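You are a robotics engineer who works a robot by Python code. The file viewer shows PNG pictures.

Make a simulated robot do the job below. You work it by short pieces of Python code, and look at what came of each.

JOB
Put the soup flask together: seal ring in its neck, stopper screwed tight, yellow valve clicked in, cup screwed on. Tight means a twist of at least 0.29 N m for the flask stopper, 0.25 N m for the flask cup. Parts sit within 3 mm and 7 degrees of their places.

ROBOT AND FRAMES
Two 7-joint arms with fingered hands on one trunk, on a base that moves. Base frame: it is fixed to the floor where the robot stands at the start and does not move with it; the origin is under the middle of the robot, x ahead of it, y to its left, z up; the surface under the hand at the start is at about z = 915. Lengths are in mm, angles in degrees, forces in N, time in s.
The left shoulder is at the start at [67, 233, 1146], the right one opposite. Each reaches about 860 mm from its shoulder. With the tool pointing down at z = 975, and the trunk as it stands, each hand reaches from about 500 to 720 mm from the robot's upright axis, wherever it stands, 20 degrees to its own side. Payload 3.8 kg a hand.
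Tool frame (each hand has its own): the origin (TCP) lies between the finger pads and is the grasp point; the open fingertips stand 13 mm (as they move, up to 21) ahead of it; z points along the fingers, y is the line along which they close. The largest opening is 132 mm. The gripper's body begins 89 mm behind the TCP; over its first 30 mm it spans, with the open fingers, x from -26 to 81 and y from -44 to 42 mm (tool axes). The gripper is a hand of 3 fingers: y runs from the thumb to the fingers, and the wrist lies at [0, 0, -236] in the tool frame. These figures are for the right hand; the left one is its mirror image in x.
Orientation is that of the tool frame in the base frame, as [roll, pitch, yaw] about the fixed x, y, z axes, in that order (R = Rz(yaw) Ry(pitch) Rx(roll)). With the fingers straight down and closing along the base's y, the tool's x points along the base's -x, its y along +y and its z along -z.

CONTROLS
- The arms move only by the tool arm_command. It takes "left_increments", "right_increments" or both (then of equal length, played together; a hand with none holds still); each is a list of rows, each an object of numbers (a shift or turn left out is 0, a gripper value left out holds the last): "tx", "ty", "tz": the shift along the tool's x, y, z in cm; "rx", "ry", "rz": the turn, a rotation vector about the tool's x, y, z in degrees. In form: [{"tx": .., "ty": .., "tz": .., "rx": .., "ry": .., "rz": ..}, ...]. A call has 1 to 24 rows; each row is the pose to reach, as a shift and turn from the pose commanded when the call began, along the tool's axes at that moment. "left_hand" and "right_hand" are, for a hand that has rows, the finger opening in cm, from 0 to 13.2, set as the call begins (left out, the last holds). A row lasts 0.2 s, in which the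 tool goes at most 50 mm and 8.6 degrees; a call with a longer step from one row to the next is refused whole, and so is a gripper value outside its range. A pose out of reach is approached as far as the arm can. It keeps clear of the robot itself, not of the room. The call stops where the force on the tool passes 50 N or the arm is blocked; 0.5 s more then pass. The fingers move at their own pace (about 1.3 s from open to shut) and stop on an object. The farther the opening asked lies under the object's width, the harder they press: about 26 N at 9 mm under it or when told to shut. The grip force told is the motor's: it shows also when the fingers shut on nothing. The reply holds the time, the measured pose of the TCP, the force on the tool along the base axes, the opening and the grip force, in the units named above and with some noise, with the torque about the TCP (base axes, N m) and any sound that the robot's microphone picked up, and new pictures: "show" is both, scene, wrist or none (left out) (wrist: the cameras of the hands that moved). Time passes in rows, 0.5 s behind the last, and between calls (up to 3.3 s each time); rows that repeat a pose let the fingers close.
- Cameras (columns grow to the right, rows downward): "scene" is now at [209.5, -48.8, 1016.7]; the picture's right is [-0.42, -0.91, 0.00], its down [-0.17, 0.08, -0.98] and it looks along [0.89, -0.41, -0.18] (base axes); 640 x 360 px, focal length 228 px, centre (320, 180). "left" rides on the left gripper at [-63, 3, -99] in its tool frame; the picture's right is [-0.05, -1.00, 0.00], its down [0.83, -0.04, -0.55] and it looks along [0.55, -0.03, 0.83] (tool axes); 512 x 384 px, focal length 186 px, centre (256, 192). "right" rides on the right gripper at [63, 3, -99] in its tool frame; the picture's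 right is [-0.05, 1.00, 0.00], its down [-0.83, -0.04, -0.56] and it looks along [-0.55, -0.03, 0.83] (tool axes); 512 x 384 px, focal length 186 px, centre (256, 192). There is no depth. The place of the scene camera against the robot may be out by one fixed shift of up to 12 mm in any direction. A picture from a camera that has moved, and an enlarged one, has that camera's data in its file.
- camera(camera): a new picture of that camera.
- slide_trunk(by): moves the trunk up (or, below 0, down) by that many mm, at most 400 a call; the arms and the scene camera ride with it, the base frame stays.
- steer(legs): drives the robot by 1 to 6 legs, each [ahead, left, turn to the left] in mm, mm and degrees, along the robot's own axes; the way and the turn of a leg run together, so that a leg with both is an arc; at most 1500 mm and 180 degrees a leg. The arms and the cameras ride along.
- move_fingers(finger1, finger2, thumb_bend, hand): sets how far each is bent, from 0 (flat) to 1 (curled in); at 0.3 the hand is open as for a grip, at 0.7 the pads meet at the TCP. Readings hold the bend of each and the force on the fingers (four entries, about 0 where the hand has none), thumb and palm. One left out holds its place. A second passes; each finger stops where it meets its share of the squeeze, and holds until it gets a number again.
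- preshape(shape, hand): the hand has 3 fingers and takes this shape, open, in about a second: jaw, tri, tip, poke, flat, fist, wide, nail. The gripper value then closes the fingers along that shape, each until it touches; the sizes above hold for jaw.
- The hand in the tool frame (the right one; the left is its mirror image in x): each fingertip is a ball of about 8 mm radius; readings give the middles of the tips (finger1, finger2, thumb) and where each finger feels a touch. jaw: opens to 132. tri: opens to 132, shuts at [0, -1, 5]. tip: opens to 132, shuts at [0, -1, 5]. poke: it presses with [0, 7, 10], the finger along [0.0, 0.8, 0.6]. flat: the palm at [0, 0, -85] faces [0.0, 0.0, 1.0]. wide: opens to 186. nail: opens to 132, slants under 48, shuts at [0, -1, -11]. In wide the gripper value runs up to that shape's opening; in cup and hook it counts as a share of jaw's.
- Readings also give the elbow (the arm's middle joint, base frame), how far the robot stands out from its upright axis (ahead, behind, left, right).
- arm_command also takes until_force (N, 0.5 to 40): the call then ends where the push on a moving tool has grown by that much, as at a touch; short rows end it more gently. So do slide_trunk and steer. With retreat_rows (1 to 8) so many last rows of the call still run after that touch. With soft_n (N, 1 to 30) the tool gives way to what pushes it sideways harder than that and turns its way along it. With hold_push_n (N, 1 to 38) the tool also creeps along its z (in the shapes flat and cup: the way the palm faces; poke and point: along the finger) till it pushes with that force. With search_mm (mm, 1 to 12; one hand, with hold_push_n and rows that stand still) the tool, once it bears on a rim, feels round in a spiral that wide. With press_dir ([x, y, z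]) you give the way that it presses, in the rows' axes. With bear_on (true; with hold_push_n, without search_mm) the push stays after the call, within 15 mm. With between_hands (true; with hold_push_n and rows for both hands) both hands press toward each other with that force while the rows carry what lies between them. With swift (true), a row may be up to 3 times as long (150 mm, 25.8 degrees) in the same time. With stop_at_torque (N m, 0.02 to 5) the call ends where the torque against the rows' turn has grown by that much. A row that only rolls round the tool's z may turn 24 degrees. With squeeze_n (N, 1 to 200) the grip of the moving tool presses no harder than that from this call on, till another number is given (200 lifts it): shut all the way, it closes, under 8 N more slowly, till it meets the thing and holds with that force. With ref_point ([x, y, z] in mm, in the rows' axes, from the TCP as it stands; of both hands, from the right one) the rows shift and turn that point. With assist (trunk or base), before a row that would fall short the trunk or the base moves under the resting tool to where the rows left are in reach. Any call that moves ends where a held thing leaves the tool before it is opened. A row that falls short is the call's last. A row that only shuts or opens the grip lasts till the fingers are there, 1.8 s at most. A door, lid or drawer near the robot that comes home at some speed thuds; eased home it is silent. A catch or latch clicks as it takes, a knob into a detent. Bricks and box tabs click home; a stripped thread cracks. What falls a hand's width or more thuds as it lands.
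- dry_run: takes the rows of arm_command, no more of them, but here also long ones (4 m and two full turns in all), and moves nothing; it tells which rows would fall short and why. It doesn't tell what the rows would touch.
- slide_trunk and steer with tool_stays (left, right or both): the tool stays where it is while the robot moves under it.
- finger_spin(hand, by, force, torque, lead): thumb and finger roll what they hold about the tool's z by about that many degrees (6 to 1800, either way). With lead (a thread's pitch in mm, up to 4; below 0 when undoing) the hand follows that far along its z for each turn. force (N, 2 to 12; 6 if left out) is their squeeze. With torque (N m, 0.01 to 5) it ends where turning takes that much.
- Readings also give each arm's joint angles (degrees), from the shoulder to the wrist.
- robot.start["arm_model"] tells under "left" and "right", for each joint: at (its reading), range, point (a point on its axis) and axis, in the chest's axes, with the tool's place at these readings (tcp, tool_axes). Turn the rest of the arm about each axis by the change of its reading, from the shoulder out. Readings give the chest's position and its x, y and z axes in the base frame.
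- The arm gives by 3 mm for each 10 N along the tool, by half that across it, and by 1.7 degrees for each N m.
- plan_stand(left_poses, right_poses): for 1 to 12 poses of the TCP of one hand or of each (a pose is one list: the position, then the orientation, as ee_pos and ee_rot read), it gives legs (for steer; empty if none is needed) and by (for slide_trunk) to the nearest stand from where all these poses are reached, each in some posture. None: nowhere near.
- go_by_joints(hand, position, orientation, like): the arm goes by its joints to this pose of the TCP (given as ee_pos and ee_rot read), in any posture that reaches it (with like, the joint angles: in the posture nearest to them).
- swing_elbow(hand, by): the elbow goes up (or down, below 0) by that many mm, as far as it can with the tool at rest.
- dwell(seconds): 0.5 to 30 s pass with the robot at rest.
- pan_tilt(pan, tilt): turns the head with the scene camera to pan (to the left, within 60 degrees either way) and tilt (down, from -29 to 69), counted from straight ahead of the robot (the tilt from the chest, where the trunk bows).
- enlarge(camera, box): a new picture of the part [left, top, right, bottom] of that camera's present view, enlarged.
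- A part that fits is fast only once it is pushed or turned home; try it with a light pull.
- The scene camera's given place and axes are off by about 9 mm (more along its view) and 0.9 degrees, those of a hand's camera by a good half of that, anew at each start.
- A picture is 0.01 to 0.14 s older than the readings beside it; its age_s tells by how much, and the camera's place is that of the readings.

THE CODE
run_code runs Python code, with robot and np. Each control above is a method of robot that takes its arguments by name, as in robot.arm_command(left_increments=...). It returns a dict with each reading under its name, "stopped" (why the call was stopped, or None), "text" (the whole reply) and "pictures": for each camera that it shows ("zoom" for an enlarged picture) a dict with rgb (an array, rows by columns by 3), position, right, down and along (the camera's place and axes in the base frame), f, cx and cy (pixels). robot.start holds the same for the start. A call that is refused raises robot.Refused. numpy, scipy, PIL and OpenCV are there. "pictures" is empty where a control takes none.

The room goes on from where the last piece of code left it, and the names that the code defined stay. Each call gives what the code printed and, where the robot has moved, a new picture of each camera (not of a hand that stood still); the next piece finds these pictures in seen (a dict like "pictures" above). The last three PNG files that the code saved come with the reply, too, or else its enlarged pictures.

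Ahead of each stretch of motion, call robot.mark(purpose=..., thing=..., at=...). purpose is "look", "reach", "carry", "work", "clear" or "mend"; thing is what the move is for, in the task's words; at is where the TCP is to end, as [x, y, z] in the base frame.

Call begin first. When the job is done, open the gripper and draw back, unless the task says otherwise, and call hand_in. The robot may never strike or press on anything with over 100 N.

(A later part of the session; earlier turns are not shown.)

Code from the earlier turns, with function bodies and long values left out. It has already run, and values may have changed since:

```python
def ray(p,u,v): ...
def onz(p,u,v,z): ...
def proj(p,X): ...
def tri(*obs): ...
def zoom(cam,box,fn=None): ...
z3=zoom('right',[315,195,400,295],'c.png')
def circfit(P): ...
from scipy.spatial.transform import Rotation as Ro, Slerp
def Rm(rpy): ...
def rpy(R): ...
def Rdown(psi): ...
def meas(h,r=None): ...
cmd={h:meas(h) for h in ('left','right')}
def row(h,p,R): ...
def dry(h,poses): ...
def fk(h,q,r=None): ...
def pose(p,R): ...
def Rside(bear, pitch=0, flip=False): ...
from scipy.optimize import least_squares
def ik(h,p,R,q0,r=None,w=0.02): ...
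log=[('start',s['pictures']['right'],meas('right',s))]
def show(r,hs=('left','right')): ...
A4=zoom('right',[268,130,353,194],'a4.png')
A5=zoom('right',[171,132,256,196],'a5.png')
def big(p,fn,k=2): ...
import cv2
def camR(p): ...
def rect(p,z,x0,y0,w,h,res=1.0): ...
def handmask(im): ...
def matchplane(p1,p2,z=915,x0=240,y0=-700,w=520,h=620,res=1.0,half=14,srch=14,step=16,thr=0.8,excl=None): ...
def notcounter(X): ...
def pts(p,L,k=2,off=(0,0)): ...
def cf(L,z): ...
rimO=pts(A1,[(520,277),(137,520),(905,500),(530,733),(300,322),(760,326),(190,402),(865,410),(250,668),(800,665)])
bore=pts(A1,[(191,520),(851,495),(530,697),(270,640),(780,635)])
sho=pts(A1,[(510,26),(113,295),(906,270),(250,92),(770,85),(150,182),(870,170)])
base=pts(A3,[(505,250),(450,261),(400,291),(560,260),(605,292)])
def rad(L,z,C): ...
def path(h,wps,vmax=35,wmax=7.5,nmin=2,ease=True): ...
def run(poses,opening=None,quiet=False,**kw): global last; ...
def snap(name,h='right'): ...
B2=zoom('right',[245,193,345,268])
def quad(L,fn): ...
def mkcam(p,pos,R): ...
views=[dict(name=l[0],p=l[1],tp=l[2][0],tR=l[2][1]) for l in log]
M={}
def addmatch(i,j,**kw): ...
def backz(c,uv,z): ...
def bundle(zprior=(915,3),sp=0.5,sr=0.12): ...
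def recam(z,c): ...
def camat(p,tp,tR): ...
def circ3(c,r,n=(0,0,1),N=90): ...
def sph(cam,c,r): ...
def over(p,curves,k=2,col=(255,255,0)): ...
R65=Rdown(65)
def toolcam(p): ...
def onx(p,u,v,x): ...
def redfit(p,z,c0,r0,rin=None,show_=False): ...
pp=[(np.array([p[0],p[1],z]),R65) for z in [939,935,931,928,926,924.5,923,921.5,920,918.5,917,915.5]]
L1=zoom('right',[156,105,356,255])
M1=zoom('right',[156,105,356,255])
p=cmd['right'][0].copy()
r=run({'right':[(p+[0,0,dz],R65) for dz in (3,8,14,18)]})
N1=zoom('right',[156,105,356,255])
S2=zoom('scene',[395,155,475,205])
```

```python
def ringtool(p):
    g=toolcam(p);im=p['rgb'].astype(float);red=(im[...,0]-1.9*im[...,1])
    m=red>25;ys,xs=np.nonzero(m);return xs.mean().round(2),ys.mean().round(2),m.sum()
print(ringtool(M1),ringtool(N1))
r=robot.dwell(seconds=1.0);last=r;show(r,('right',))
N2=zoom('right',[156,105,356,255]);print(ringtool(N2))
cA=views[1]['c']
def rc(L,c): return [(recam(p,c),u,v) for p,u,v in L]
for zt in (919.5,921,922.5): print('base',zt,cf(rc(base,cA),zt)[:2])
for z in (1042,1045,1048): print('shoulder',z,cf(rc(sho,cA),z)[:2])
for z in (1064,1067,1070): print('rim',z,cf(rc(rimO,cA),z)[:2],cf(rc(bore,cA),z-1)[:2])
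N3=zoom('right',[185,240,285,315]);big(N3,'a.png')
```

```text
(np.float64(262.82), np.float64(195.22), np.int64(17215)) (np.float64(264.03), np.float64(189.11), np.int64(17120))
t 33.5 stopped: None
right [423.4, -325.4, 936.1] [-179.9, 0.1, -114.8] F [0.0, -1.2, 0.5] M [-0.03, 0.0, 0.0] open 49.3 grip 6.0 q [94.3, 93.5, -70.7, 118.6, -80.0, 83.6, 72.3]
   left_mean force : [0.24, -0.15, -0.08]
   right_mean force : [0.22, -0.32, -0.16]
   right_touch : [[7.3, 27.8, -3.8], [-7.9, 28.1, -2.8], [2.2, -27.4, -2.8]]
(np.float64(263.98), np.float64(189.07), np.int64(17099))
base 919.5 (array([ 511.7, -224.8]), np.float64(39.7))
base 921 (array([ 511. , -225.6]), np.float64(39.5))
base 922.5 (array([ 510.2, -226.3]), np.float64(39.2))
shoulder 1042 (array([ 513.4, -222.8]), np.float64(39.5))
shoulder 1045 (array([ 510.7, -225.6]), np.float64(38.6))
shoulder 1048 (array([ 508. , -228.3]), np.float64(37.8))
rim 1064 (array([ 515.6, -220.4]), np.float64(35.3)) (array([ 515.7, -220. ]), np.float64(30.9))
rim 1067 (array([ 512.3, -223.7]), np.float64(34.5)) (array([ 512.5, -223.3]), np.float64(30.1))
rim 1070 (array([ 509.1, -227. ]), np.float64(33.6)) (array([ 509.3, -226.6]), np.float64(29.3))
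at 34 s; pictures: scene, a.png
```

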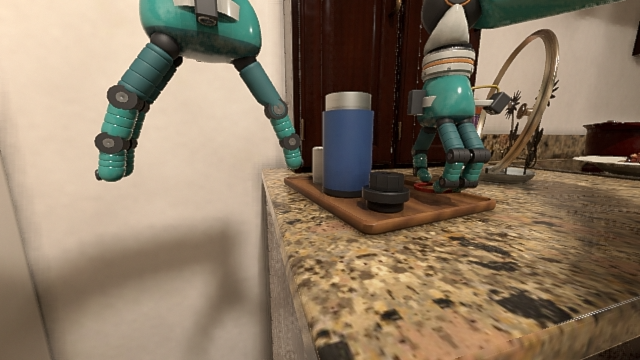

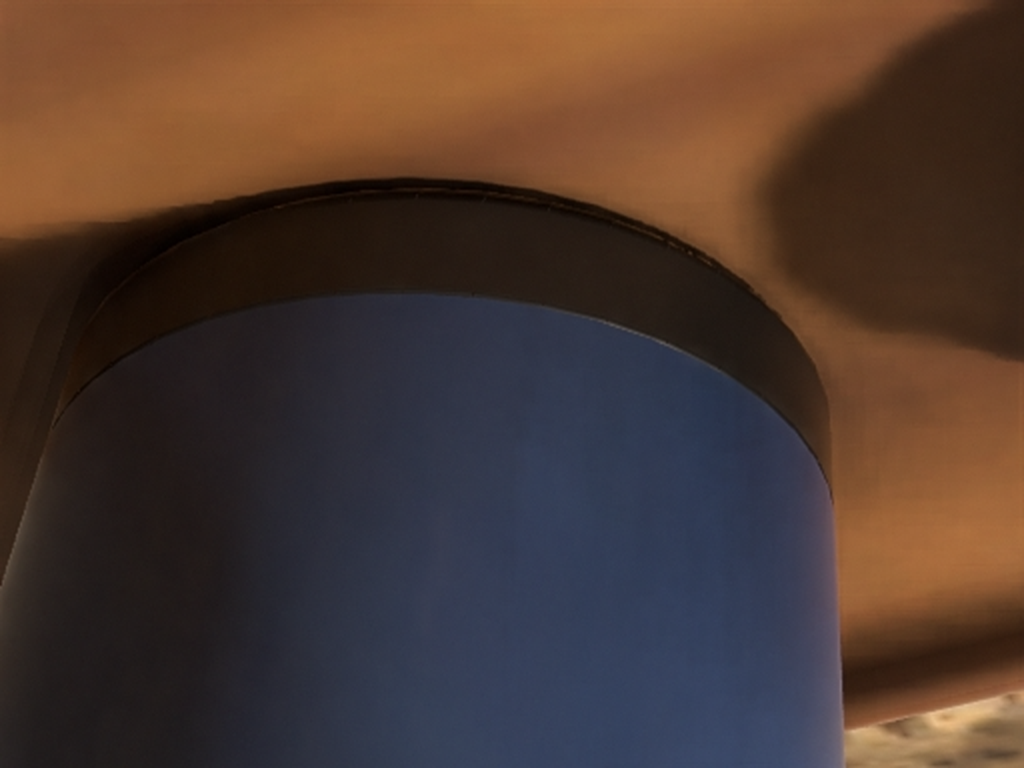

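```python
pp=path('right',[([430,-317,1030],R65),([463,-280,1088],R65),([511,-225.3,1083],R65)],vmax=24)
print(len(pp));dry('right',pp)
r=run({'right':pp})
pO=snap('O')
O1=zoom('right',[176,110,346,238]);big(O1,'a.png')
S2=zoom('scene',[295,55,405,125]);big(S2,'b.png')
```

```text
12
every row is in reach
right fingertips at the last pose, as now bent (base frame): [[478.0, -223.0, 1092.0], [488.0, -201.0, 1092.0], [542.0, -240.0, 1093.0]]
t 36.3 stopped: None
right [511.2, -225.6, 1081.6] [-180.0, 0.0, -114.8] F [0.5, -0.1, -0.7] M [-0.03, 0.0, 0.01] open 49.3 grip 6.1 q [114.4, 68.8, -65.9, 91.1, -74.5, 105.6, 76.1]
   right_touch : [[7.0, 27.9, -3.3], [-7.5, 27.3, -3.8], [1.5, -27.7, -2.6]]
   right joints allow a turn about the tool's z of : [100.0, -250.0]
at 36 s; pictures: scene, right, a.png, b.png
```

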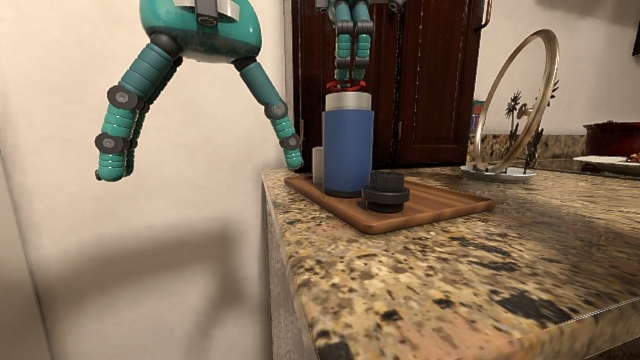

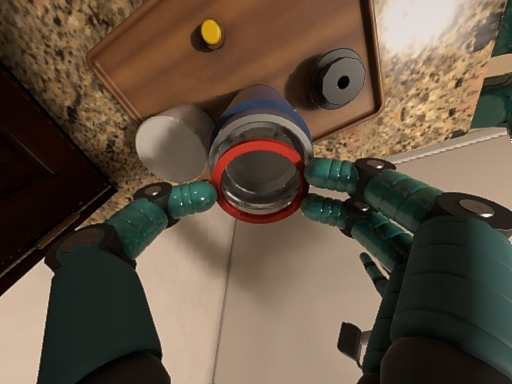

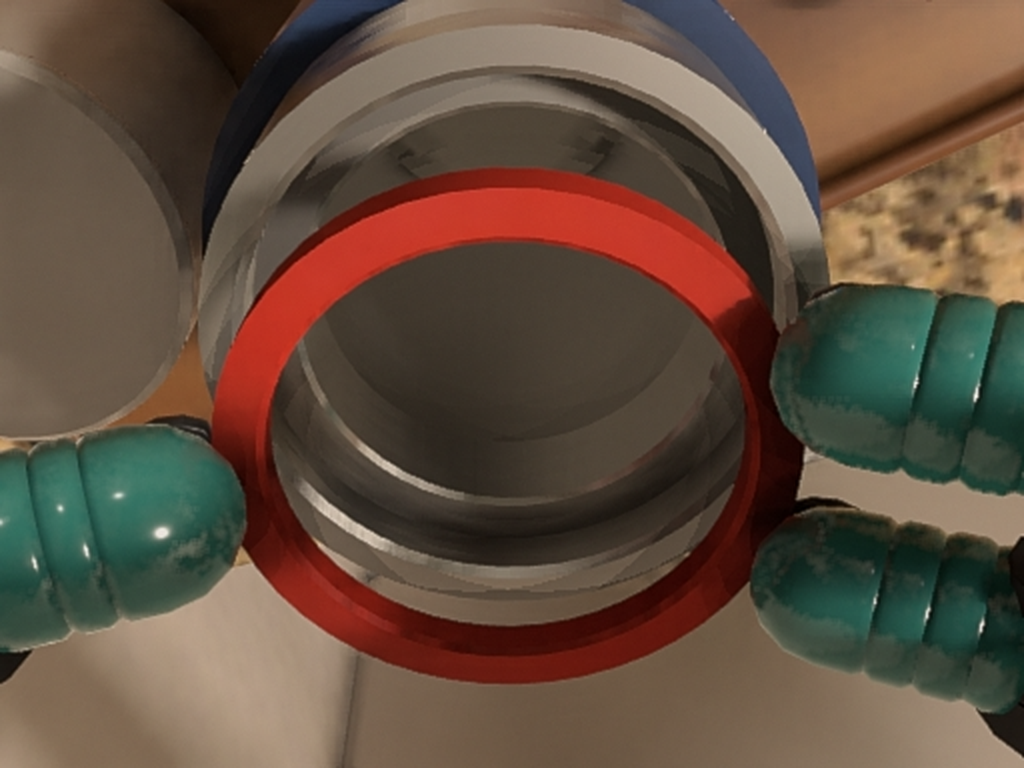

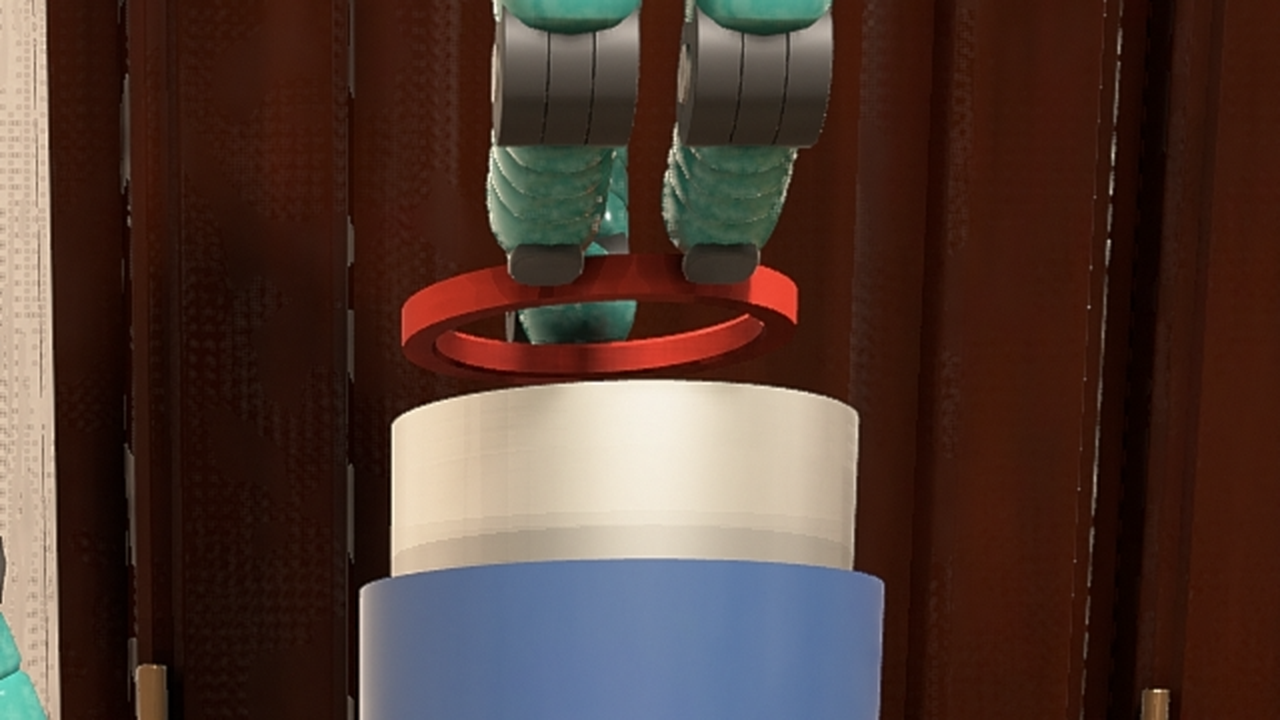

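```python
def fitcirc3(L,r,c0,n0=None,free_n=True):
    """circle of known radius through image rays"""
    rays=[ray(*x) for x in L]
    def f(x):
        n=np.array([x[3],x[4],1.]) if free_n else np.array(n0,float);n/=np.linalg.norm(n)
        return [np.linalg.norm(o+d*((x[:3]-o)@n)/(d@n)-x[:3])-r for o,d in rays]
    o=least_squares(f,np.r_[c0,0,0]);return o.x[:3].round(2),np.degrees(np.arctan(o.x[3:])).round(1),o.fun.round(2)
def snapedge(p,C3,n,r,span=1.2,angs=range(0,360,10),ch=None,sign=0):
    """look for the strongest radial edge near a 3D circle; returns image points"""
    im=p['rgb'].astype(np.float32);n=np.array(n,float);n/=np.linalg.norm(n);a=np.cross([0,1,0],n);a/=np.linalg.norm(a);b=np.cross(n,a);out=[]
    im=cv2.GaussianBlur(im,(0,0),0.7)
    for t in np.radians(list(angs)):
        rr=np.linspace(r-span,r+span,61);X=C3+rr[:,None]*(a*np.cos(t)+b*np.sin(t));uv=proj(p,X).astype(np.float32)
        if uv.min()<1 or uv[:,0].max()>im.shape[1]-2 or uv[:,1].max()>im.shape[0]-2: continue
        v=cv2.remap(im,uv[None,:,0]-0.5,uv[None,:,1]-0.5,cv2.INTER_LINEAR)[0];g=np.linalg.norm(v[6:]-v[:-6],axis=1);k=g.argmax()
        if g[k]>8 and 0<k<len(g)-1: out.append((p,*uv[k+3]))
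    return out
g=toolcam(O1)
c,tl,e=fitcirc3(pts(g,[(505,187),(213,440),(803,440),(505,684),(290,272),(720,272),(300,610),(700,622)]),28.3,[0,0,-4]);print('ring',c,tl,e)
rim=pts(g,[(520,24),(199,310),(829,280),(300,103),(730,103),(510,625),(400,600),(640,592)])
c2,_,e=fitcirc3(rim,33.5,[0,0,12],[0,0,1],False);print('rim',c2,e)
n=[np.tan(np.radians(tl[0])),np.tan(np.radians(tl[1])),1]
L=snapedge(g,c,n,28.3,0.7,[a for a in range(0,360,10) if not(70<=a<=120 or 255<=a<=290)]);c,tl,e=fitcirc3(L,28.3,c);print('ring',c,tl,e)
L2=snapedge(g,c2,[0,0,1],33.5,0.9,list(range(-80,70,10))+list(range(150,215,10)));c2,_,e=fitcirc3(L2,33.5,c2,[0,0,1],False);print('rim',c2,e)
n=[np.tan(np.radians(tl[0])),np.tan(np.radians(tl[1])),1]
over(g,[circ3(c,28.3,n),circ3(c2,33.5),circ3(c2,30.2),circ3(c2+[0,0,1],29.3)]).save('a.png')
tp_,tR=meas('right');print('rim base',tp_+tR@c2)
O2=zoom('right',[168,0,253,64]);O3=zoom('right',[295,45,380,109]);O4=zoom('right',[120,100,230,183]);quad((O2,O3,O4),'b.png')
```

```text
ring [-1.06  0.11 -4.15] [0.7 1.3] [ 0.23  0.07  0.23  0.09 -0.15 -0.28 -0.06 -0.15]
rim [3.46 1.28 8.1 ] [ 0.68 -0.91 -0.68  0.3   0.03  1.01 -0.19 -0.33]
ring [-0.36  0.27 -5.34] [1.5 0.8] [-0.01 -0.01  0.01  0.02 -0.01  0.05 -0.   -0.05 -0.01 -0.01  0.04 -0.06
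  0.05  0.05 -0.01  0.04  0.01 -0.05 -0.02 -0.04 -0.08  0.26 -0.05  0.01
 -0.08 -0.05]
rim [3.89 1.52 7.12] [-0.15 -0.74 -0.36 -0.17  0.02  0.23  0.35  0.34  0.33  0.32  0.24  0.05
 -0.11 -0.36 -0.64 -0.42  0.3   0.41  0.46 -0.18]
rim base [ 508.18850963 -228.49368723 1074.48      ]
at 36 s; pictures: a.png, b.png
```

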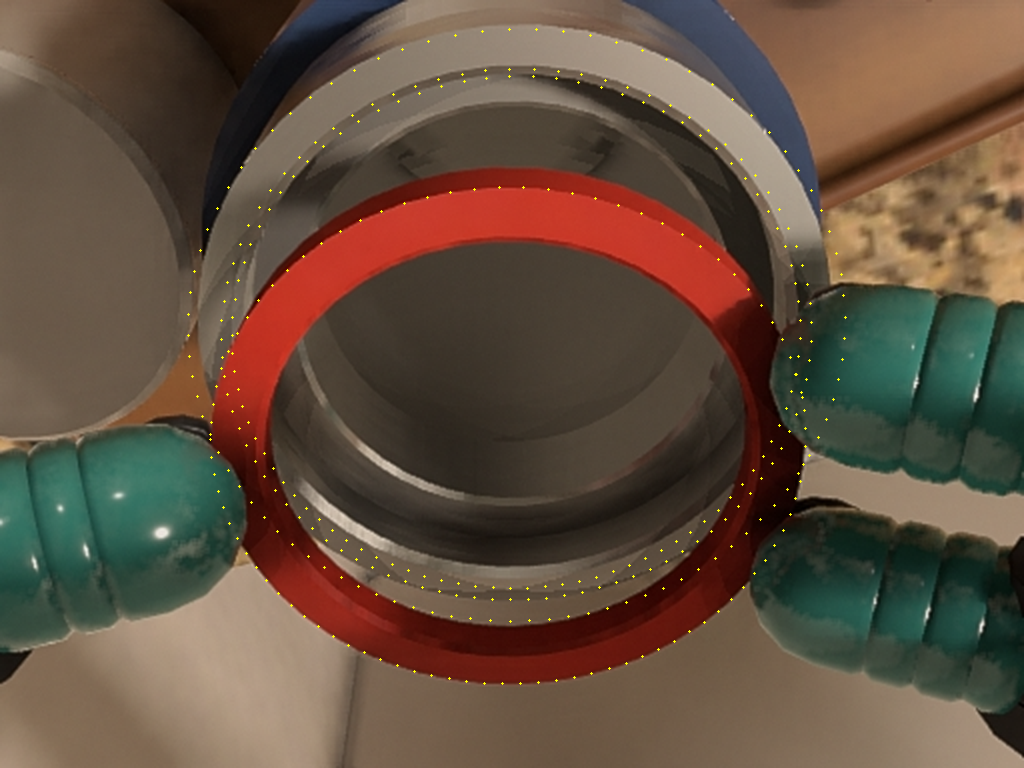

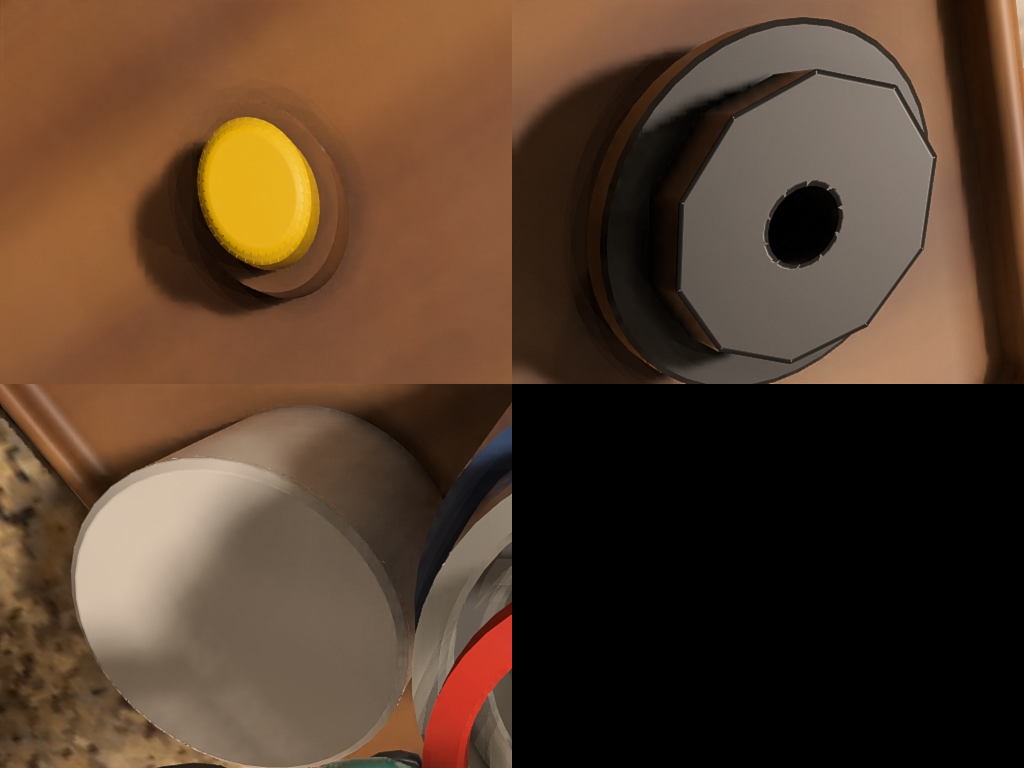

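```python
rim=pts(g,[(520,24),(199,310),(829,280),(300,103),(730,103),(510,598),(400,580),(640,570)])
c2,_,e=fitcirc3(rim,33.5,[0,0,12],[0,0,1],False);print('rim',c2,e)
L2=snapedge(g,c2,[0,0,1],33.5,0.5,list(range(-90,70,10))+list(range(150,205,10)));c2,_,e=fitcirc3(L2,33.5,c2,[0,0,1],False);print('rim',c2,e)
print('rim base',tp_+tR@c2)
for rr in (33.0,34.0,34.5):
    cc,_,e=fitcirc3(L2,rr,c2,[0,0,1],False);print(rr,cc,tp_+tR@cc)
over(g,[circ3(c,28.3,n),circ3(c2,33.5),circ3(c2,30.2),circ3(c2+[0,0,1],29.3),circ3(c2+[0,0,7.5],29.3),circ3(c2+[0,0,8.5],24.7)]).save('a.png')
cO=camat(pO,tp_,tR)
print('valve top',tri((recam(A5,cA),254,592-384),(recam(z3,views[0]['c']),236,319),(recam(O2,cO),250,187)))
print('stopper hole',tri((recam(A4,cA),779-512,233),(recam(B2,views[2]['c']),774-512,288),(recam(O3,cO),804-512,224)))
```

```text
rim [ 3.24  1.26 12.42] [ 0.05 -0.05  0.21 -0.   -0.16  0.1   0.08 -0.24]
rim [ 3.46  1.41 11.07] [-0.07  0.02  0.06  0.01  0.04 -0.02 -0.06  0.01 -0.04  0.06 -0.06  0.05
 -0.  ]
rim base [ 508.46872955 -228.14948264 1070.53      ]
33.0 [4.28 1.41 9.48] [ 508.12477884 -228.89386017 1072.12      ]
34.0 [ 2.65  1.41 12.66] [ 508.80848574 -227.41418288 1068.94      ]
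34.5 [ 1.84  1.41 14.25] [ 509.14824192 -226.67888312 1067.35      ]
valve top (array([ 512.53816374, -323.3649682 ,  943.87355119]), [0.5065836032528052, 0.8589416851310007, 1.0233160064843687])
stopper hole (array([ 416.52318921, -227.44556352,  966.17998738]), [0.34923156501452274, 0.12502421468360086, 0.2444902327765308])
at 36 s; pictures: a.png
```

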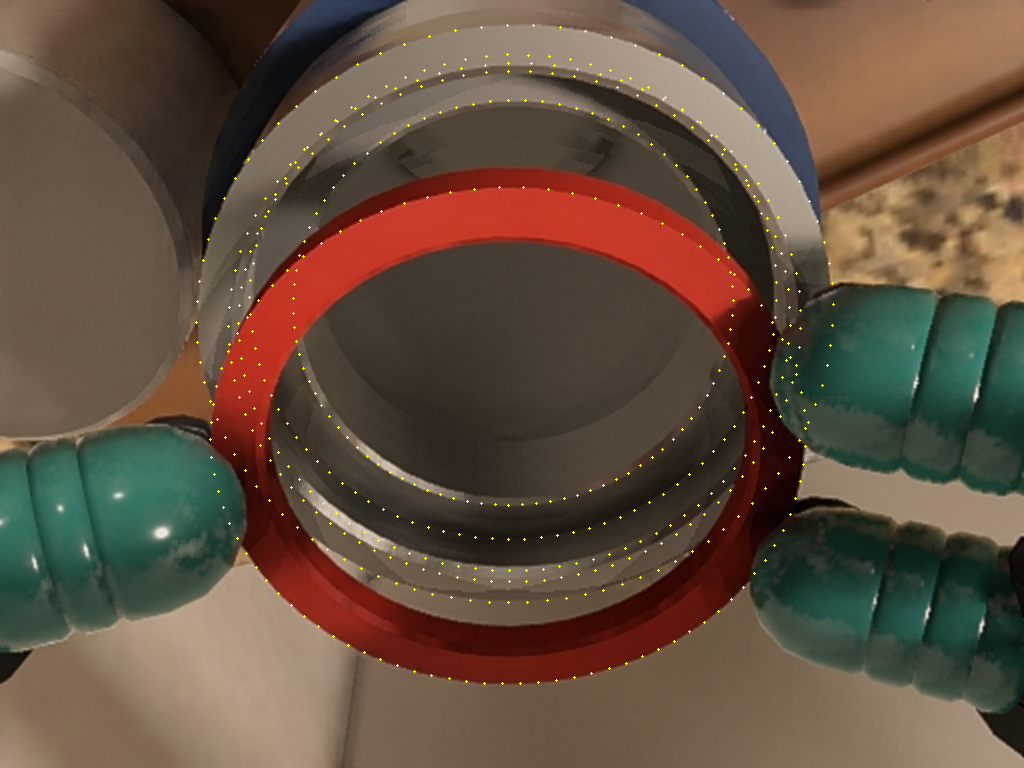

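```python
p=cmd['right'][0]+R65@np.array([3.75,1.15,0]);Rl=R65@Ro.from_euler('y',-1.8,degrees=True).as_matrix()
pp=[(p+[0,0,-dz],Rl) for dz in (2.5,5.5,8,9.5,11,12,13,14,15,16,17)]
r=run({'right':pp},until_force=1.8)
print(r['right_fingertips'],r['right_finger forces'])
pP=snap('P')
P1=zoom('right',[176,110,346,238]);big(P1,'a.png')
S2=zoom('scene',[310,70,390,115]);big(S2,'b.png')
```

```text
t 39.1 stopped: stopped in row 11 (right hand): the force on the tool changed by as much as was asked; the commanded pose now lies on the row's line, as far along as the tool got
right [509.3, -227.5, 1067.3] [-180.0, 1.9, -114.8] F [-1.0, 0.0, 0.4] M [0.01, 0.03, 0.02] open 48.7 grip 6.1 q [112.0, 70.9, -65.2, 94.0, -74.6, 102.5, 76.3]
   right_touch : [[8.0, 27.8, -3.3], [-8.1, 28.2, -2.3], [1.8, -27.2, -1.5]]
   right joints allow a turn about the tool's z of : [100.0, -250.0]
   stopped in row 11 (right hand) : the force on the tool changed by as much as was asked; the commanded pose now lies on the row's line, as far along as the tool got
[[11.8, 31.5, -10.8], [-12.3, 32.4, -9.6], [-0.1, -33.6, -11.7]] [2.6, 2.2, 0.1, 0.1, 4.2, 0.0]
at 39 s; pictures: scene, right, a.png, b.png
```

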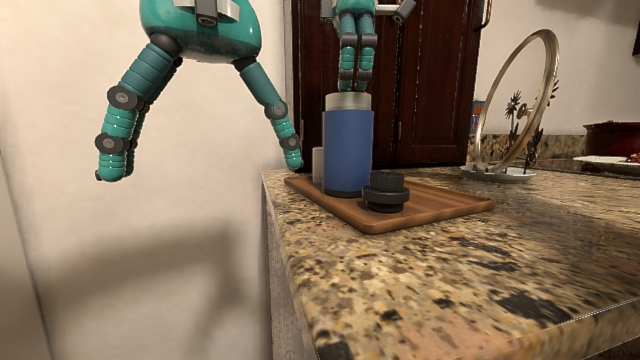

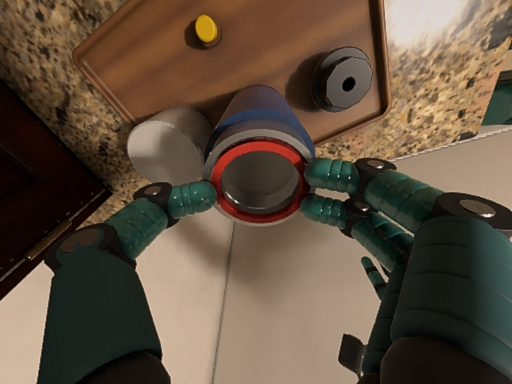

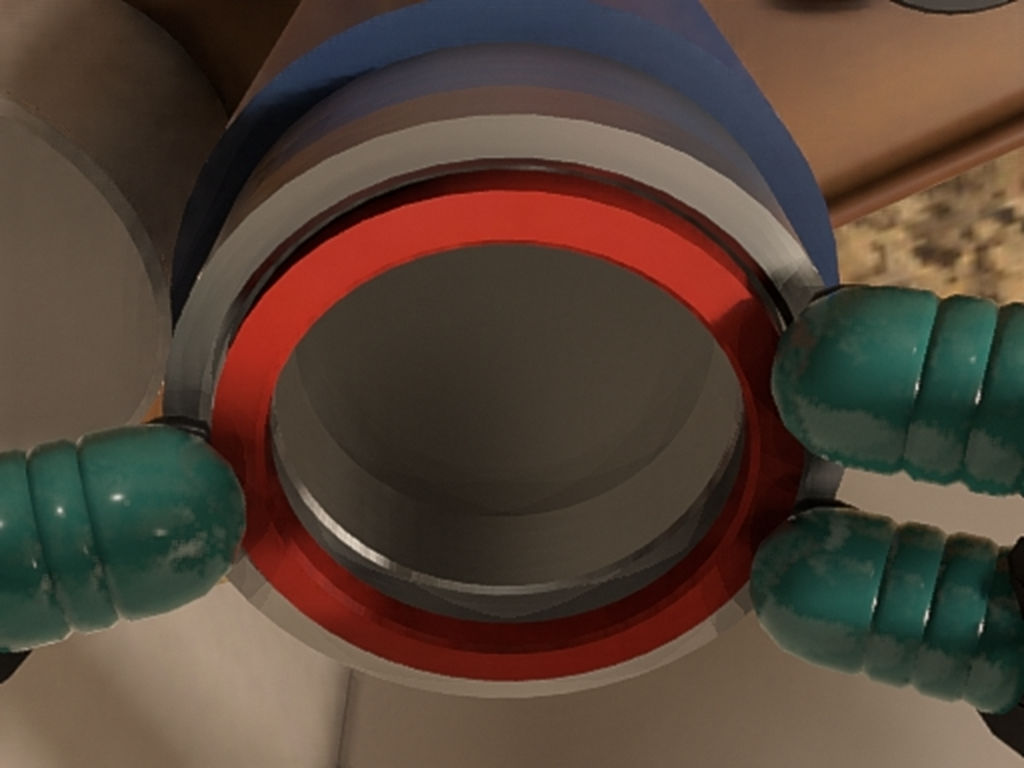

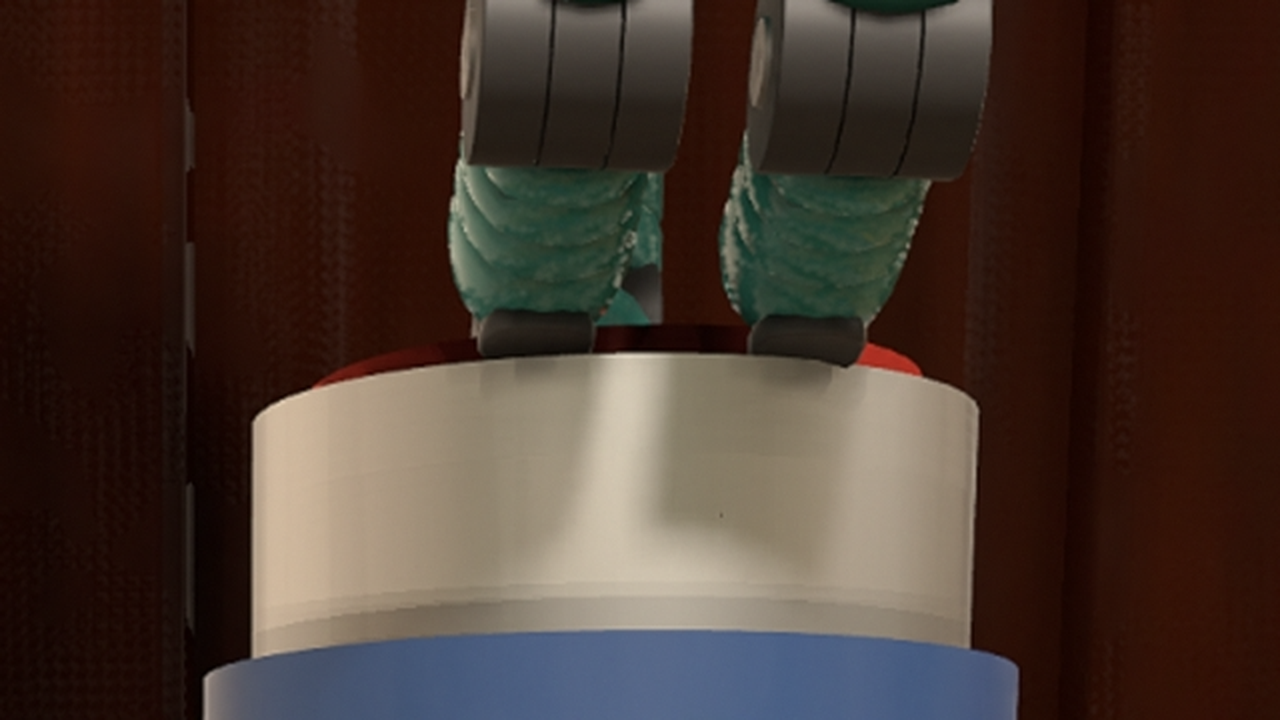

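```python
robot.mark(purpose='clear',thing='seal ring',at=[509,-228,1105])
p=cmd['right'][0].copy();cmd['right']=(p,Rl)
r=run({'right':[(p+[0,0,dz],R) for dz,R in ((1,Rl),(3.5,Rl),(9,Rl),(20,R65),(32,R65),(38,R65))]},{'right':54})
pQ=snap('Q')
Q1=zoom('right',[190,85,330,190]);big(Q1,'a.png')
```

```text
t 40.8 stopped: None
right [508.4, -229.6, 1104.5] [-180.0, 0.0, -115.0] F [0.2, -0.1, -0.6] M [0.01, -0.02, 0.0] open 53.9 grip 0.0 q [118.9, 69.5, -70.1, 89.3, -71.7, 105.7, 74.6]
   right joints allow a turn about the tool's z of : [100.0, -250.0]
at 41 s; pictures: scene, right, a.png
```

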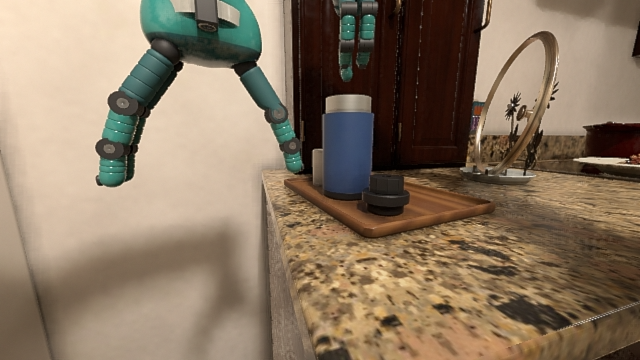

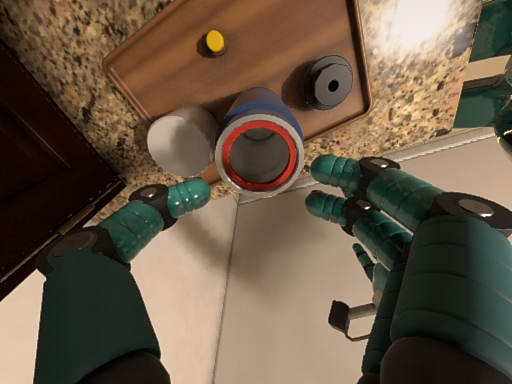

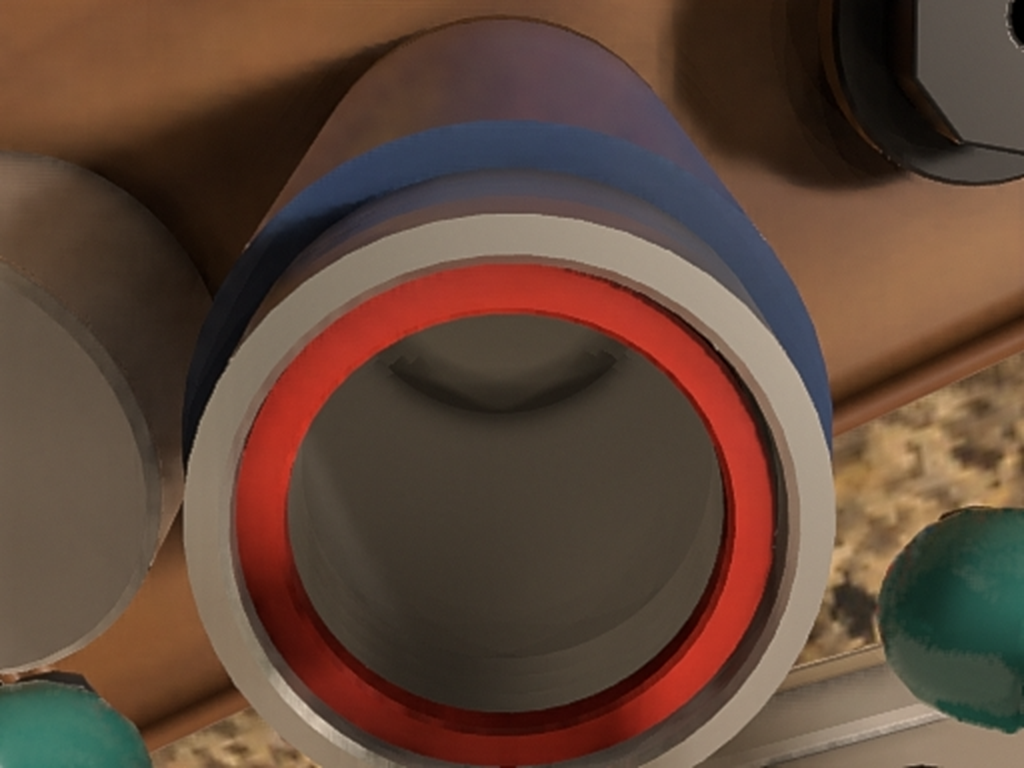

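```python
Q2=zoom('right',[200,105,320,195]);g=toolcam(Q2);tp_,tR=meas('right')
g1=toolcam(Q1)
cr,_,e=fitcirc3(pts(g1,[(510,213),(184,530),(835,520),(290,288),(730,292)]),33.5,[0,0,35],[0,0,1],False)
L=snapedge(g,cr,[0,0,1],33.5,0.6);cr,tl,e=fitcirc3(L,33.5,cr);print('rim',cr,tl,np.abs(e).max(),tp_+tR@cr)
cg,tl,e=fitcirc3(pts(g1,[(510,309),(284,520),(733,520),(510,737),(350,372),(668,372),(345,672),(672,668)]),23.75,[0,0,38]);print('ring inner',cg,tl,e)
L=snapedge(g,cg,[0,0,1],23.75,0.35);cg,tl,e=fitcirc3(L,23.75,cg);print('ring inner',cg,tl,e)
# same edge while it was held, to get its true radius
go=toolcam(O1);print(cf(pts(go,[(505,236),(257,440),(761,440),(505,656)]),c[2]))
over(g,[circ3(cr,33.5),circ3(cg,23.75),circ3(cg,28.3)]).save('a.png')
cQ=camat(pQ,tp_,tR)
V=np.array([onz(recam(O3,cO),u-512,v,966.2) for u,v in [(816,71),(895,86),(936,156),(924,248),(867,326),(792,361),(721,349),(679,290),(681,204),(733,115)]])
ck=V.mean(0);print(ck,np.linalg.norm(V-ck,axis=1).round(1),np.degrees(np.arctan2(V[:,1]-ck[1],V[:,0]-ck[0])).round())
```

```text
rim [-1.09  0.34 34.33] [0. 0.] 0.09 [ 508.55250926 -228.4684343  1070.17      ]
ring inner [-1.12  0.3  38.57] [-3.  -0.3] [ 0.01 -0.04  0.03 -0.02  0.03 -0.03  0.04 -0.01]
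ring inner [-0.71  0.44 37.13] [ 0.9 -0.8] [-0.05 -0.18  0.1   0.08  0.04 -0.03 -0.05 -0.04 -0.02 -0.    0.04 -0.05
 -0.    0.01  0.03  0.08  0.04 -0.01]
(array([-0.1,  0.5]), np.float64(23.9), array([-0.2,  0.2,  0.2, -0.2]))
[ 416.75707913 -227.56042701  966.2       ] [20.6 20.6 20.7 20.9 20.9 20.5 20.6 20.6 20.7 20.9] [-108. -144.  179.  143.  107.   72.   35.   -1.  -36.  -73.]
at 41 s; pictures: a.png
```

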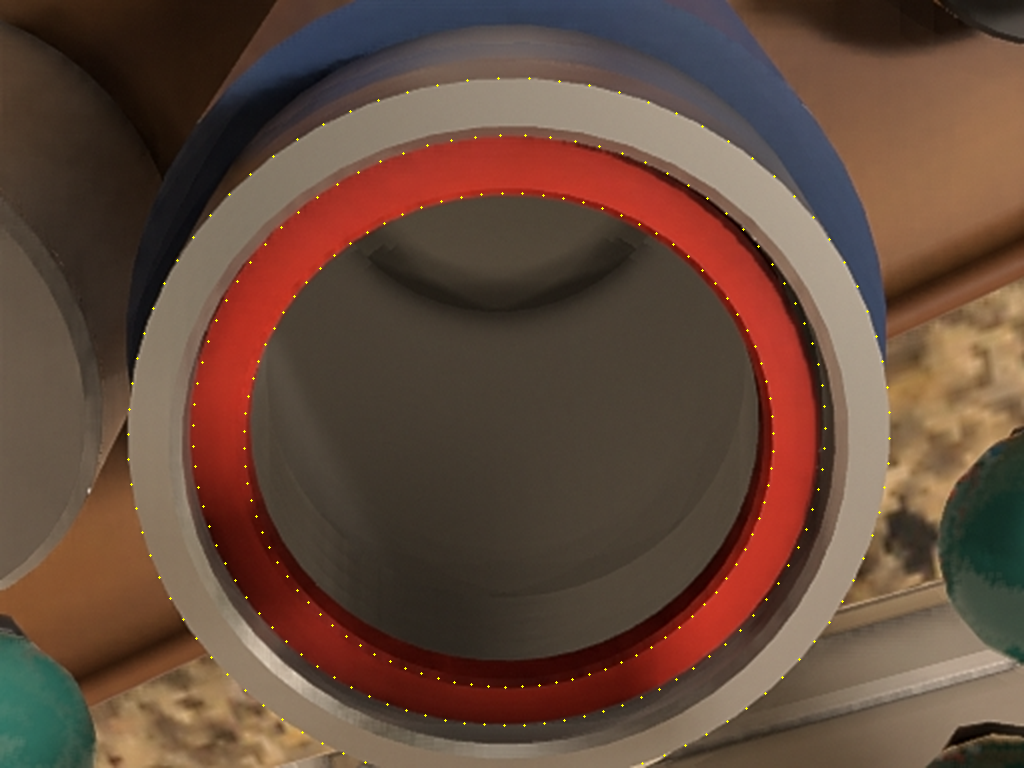

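```python
FL=np.array([508.5,-228.4]);RIM=1069.8;ST=np.array([416.6,-227.5])
def rows(h,poses):
    p0,R0=cmd[h];out=[];prev=np.zeros(3)
    for p,R in poses:
        t=R0.T@(np.asarray(p,float)-p0)/10;w=Ro.from_matrix(R0.T@R).as_rotvec(degrees=True);a=np.linalg.norm(w)
        if a>1e-6:
            w=min([w*(a+360*k)/a for k in(-1,0,1)],key=lambda x:np.linalg.norm(x-prev))
        prev=w
        out.append(dict(tx=float(t[0]),ty=float(t[1]),tz=float(t[2]),rx=float(w[0]),ry=float(w[1]),rz=float(w[2])))
    return out
def dry(h,poses,**kw):
    r=robot.dry_run(**{h+'_increments':rows(h,poses)},**kw); print(r['text']); return r
def run(poses,opening=None,quiet=False,**kw):
    global last
    a={};n=max(len(v) for v in poses.values())
    for h,v in poses.items():
        v=list(v)+[v[-1]]*(n-len(v));a[h+'_increments']=rows(h,v)
        if opening and h in opening: a[h+'_hand']=opening[h]/10
    r=robot.arm_command(**a,**kw);last=r
    for h,v in poses.items():
        if r['stopped'] or any(k in kw for k in('hold_push_n','soft_n','search_mm')) or any('short' in k for k in r): cmd[h]=meas(h,r)
        else: cmd[h]=(np.array(v[-1][0],float),v[-1][1])
    if not quiet: show(r,tuple(poses))
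    return r
# stopper heights
cB=views[2]['c'];b2=recam(B2,cB)
for z in (944,946,948,950): print(z,'flange top edge',cf(pts(b2,[(770,104),(616,215),(901,195),(680,122),(850,122),(645,268)],1,(512,0)),z)[:2],'knob foot',rad(pts(b2,[(775,138),(706,155),(838,160)],1,(512,0)),z,ST))
for z in (932,934,936,938): print(z,'flange bottom',rad(pts(b2,[(760,68),(680,82),(830,82)],1,(512,0)),z,ST))
for z in (920,921.5): print('plug foot',rad(pts(b2,[(750,51),(700,62),(795,60)],1,(512,0)),z,ST))
def sm(t): return t*t*(3-2*t)
p0=cmd['right'][0]
for pe in (323,316):
    pp=[(p0+(np.r_[ST,1100]-p0)*sm(t),Rdown(65+(pe-65)*sm(t))) for t in np.linspace(0,1,17)[1:]]
    dry('right',pp+[(np.r_[ST,1030],Rdown(pe)),(np.r_[ST,964],Rdown(pe)),(np.r_[ST,1120],Rdown(pe)),(np.r_[FL,1125],Rdown(305)),(np.r_[FL,1090],Rdown(305))])
```

```text
944 flange top edge (array([ 417. , -224.3]), np.float64(28.5)) knob foot [16.6 16.1 18.5]
946 flange top edge (array([ 416.8, -226.5]), np.float64(28.1)) knob foot [18.3 17.8 19.1]
948 flange top edge (array([ 416.7, -228.7]), np.float64(27.6)) knob foot [20.1 19.5 19.9]
950 flange top edge (array([ 416.6, -230.9]), np.float64(27.2)) knob foot [21.9 21.3 20.8]
932 flange bottom [24.  25.5 25.2]
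934 flange bottom [25.6 27.  26.2]
936 flange bottom [27.2 28.5 27.2]
938 flange bottom [28.8 30.  28.3]
plug foot [19.1 18.8 19.8]
plug foot [20.3 20.  20.5]
every row is in reach
right fingertips at the last pose, as now bent (base frame): [[530.0, -200.0, 1097.0], [544.0, -219.0, 1097.0], [479.0, -250.0, 1098.0]]
every row is in reach
right fingertips at the last pose, as now bent (base frame): [[530.0, -200.0, 1097.0], [544.0, -219.0, 1097.0], [479.0, -250.0, 1098.0]]
at 41 s; pictures: scene
```

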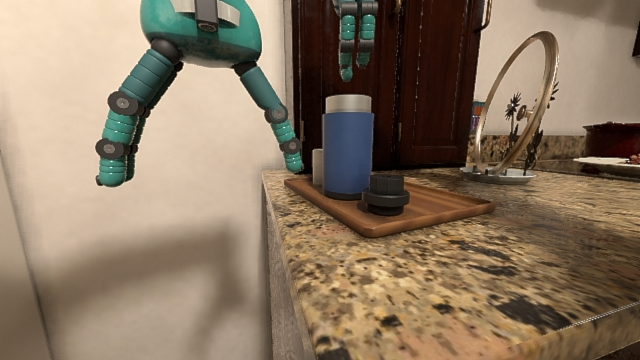

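```python
R323=Rdown(323);tgt=np.r_[ST,963.3]-1.25*R323[:,1]
robot.mark(purpose='reach',thing='stopper',at=[float(x) for x in tgt])
r=robot.preshape(shape='jaw',hand='right');last=r
cmd['right']=(meas('right')[0],R65)
p0=cmd['right'][0];pe=np.r_[tgt[:2],1092]
pp=[(p0+(pe-p0)*sm(t),Rdown(65+258*sm(t))) for t in np.linspace(0,1,18)[1:]]
r=run({'right':pp},{'right':53},swift=True,squeeze_n=200)
assert not r['stopped']
pR=snap('R')
tp_,tR=meas('right');c=camat(pR,tp_,tR)
R1=zoom('right',[205,70,305,145]);c=camat(R1,tp_,tR)
over(c,[circ3(np.r_[ST,966.2],20.7),circ3(np.r_[ST,966.2],5.9),circ3(np.r_[ST,947.5],27.8)]).save('a.png')
```

```text
t 45.5 stopped: None
right [414.9, -228.8, 1093.1] [-179.8, 0.3, 143.2] F [0.5, 1.3, -0.2] M [0.04, 0.0, 0.01] open 52.6 grip 0.2 q [108.2, 77.5, -53.7, 112.3, -67.4, 108.5, -167.8]
   right joints allow a turn about the tool's z of : [350.0, 0.0]
at 45 s; pictures: scene, right, a.png
```

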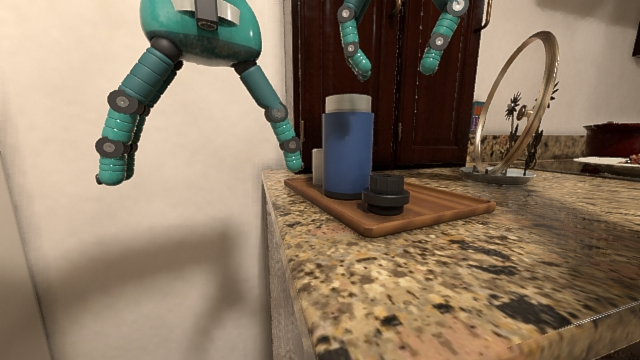

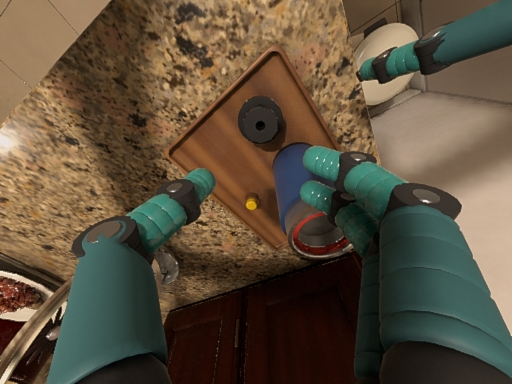

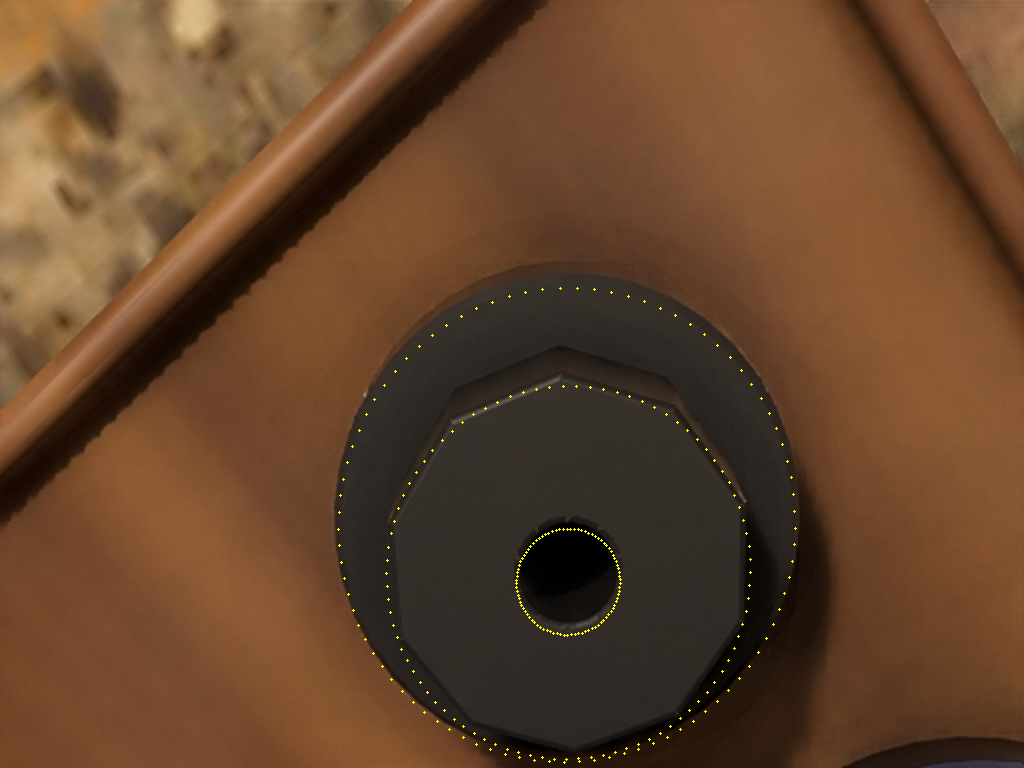

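```python
for l in log:
    if l[0] in ('O','Q','R'): views.append(dict(name=l[0],p=l[1],tp=l[2][0],tR=l[2][1]));views[-1]['c']=camat(l[1],*l[2])
n=len(views)
for j in range(n-3,n):
    for i in [0,1,2,5]+list(range(n-3,j)): addmatch(i,j,step=14,srch=7,thr=0.82)
print({k:len(v[0]) for k,v in M.items() if k[1]>=n-3})
mt,mR,zc=bundle(zprior=(915,1.5),sp=0.7)
VC={v['name']:v['c'] for v in views}
X,e=tri((recam(A4,VC['A']),779-512,233),(recam(B2,VC['B']),774-512,288),(recam(O3,VC['O']),804-512,224),(recam(R1,VC['R']),568/2,572/2));print('stopper',X,e)
print('valve',tri((recam(A5,VC['A']),254,592-384),(recam(z3,VC['start']),236,319),(recam(O2,VC['O']),250,187)))
cr,_,e=fitcirc3(pts(recam(Q1,VC['Q']),[(510,213),(184,530),(835,520),(290,288),(730,292)]),33.5,[508,-228,1070],[0,0,1],False);print('rim',cr)
ST=X[:2].copy();tgt=np.r_[ST,963.3]-1.25*R323[:,1];print(tgt)
pp=path('right',[(tgt+[0,0,25],R323),(tgt,R323)],vmax=24)
dry('right',pp)
```

```text
{(0, 8): 7, (1, 8): 10, (2, 8): 3, (5, 8): 2, (0, 9): 13, (1, 9): 11, (2, 9): 4, (5, 9): 3, (8, 9): 44, (0, 10): 214, (1, 10): 122, (2, 10): 12, (5, 10): 30, (8, 10): 4, (9, 10): 7}
mount [ 57.53   1.57 -95.12] drot [-0.01 -0.1  -0.22] z 915.55 sd [0.49 0.51 1.47 0.06 0.12 0.16 1.41] rms px 0.154
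[[-0.59  0.04  0.04 -0.01 -0.12  0.08]
 [ 0.72 -0.34 -0.02  0.07 -0.06 -0.1 ]
 [ 0.37 -0.19 -1.34  0.01  0.03 -0.03]
 [-0.51 -0.49 -0.04  0.04  0.03 -0.01]
 [-0.28 -0.75  0.6  -0.06 -0.04  0.  ]
 [-1.24  0.4  -0.34 -0.1  -0.02  0.03]
 [ 0.59 -0.05  0.45 -0.02 -0.01  0.03]
 [ 0.74  0.92  0.44 -0.06  0.04 -0.03]
 [ 0.04  0.19  0.05  0.01 -0.01 -0.05]
 [ 0.01  0.44  0.15  0.   -0.01  0.11]
 [ 0.15 -0.16 -0.11  0.08  0.01 -0.03]]
stopper [ 416.30945012 -226.68305697  965.4764014 ] [0.07989097751851726, 0.10762937031456823, 0.16369542826050754, 0.13227903009218045]
valve (array([ 512.20043392, -322.81805334,  943.60772774]), [0.31089661343799013, 0.7738416625382094, 0.8630575553457145])
rim [ 508.41 -227.62 1069.61]
[ 415.55718134 -227.68135135  963.3       ]
every row is in reach
right fingertips at the last pose, as now bent (base frame): [[426.0, -193.0, 959.0], [445.0, -208.0, 959.0], [394.0, -256.0, 960.0]]
at 45 s; pictures: scene
```

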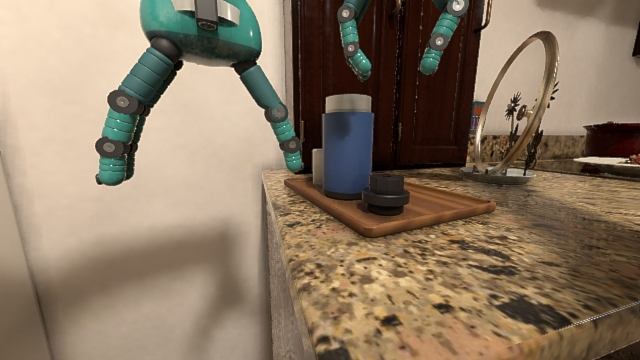

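```python
FL=np.array([508.4,-227.6])
cmd['right']=(0.3*cmd['right'][0]+0.7*meas('right')[0],R323)
pp=path('right',[(tgt+[0,0,14],R323)],vmax=26)+[(tgt+[0,0,5],R323),(tgt,R323)]
r=run({'right':pp})
print(r['right_fingertips'])
pS=snap('S')
S1r=zoom('right',[176,120,346,248]);big(S1r,'a.png')
S2=zoom('scene',[335,150,445,220]);big(S2,'b.png')
```

```text
t 47.5 stopped: None
right [415.5, -227.9, 962.7] [-179.9, 0.2, 143.0] F [-0.3, -0.7, 0.1] M [0.01, -0.04, 0.01] open 52.6 grip 0.0 q [95.4, 78.7, -60.0, 121.8, -79.7, 93.9, -166.7]
   right joints allow a turn about the tool's z of : [340.0, 0.0]
[[11.9, 33.5, 5.2], [-11.9, 34.3, 5.2], [-0.7, -35.7, 4.2]]
at 47 s; pictures: scene, right, a.png, b.png
```

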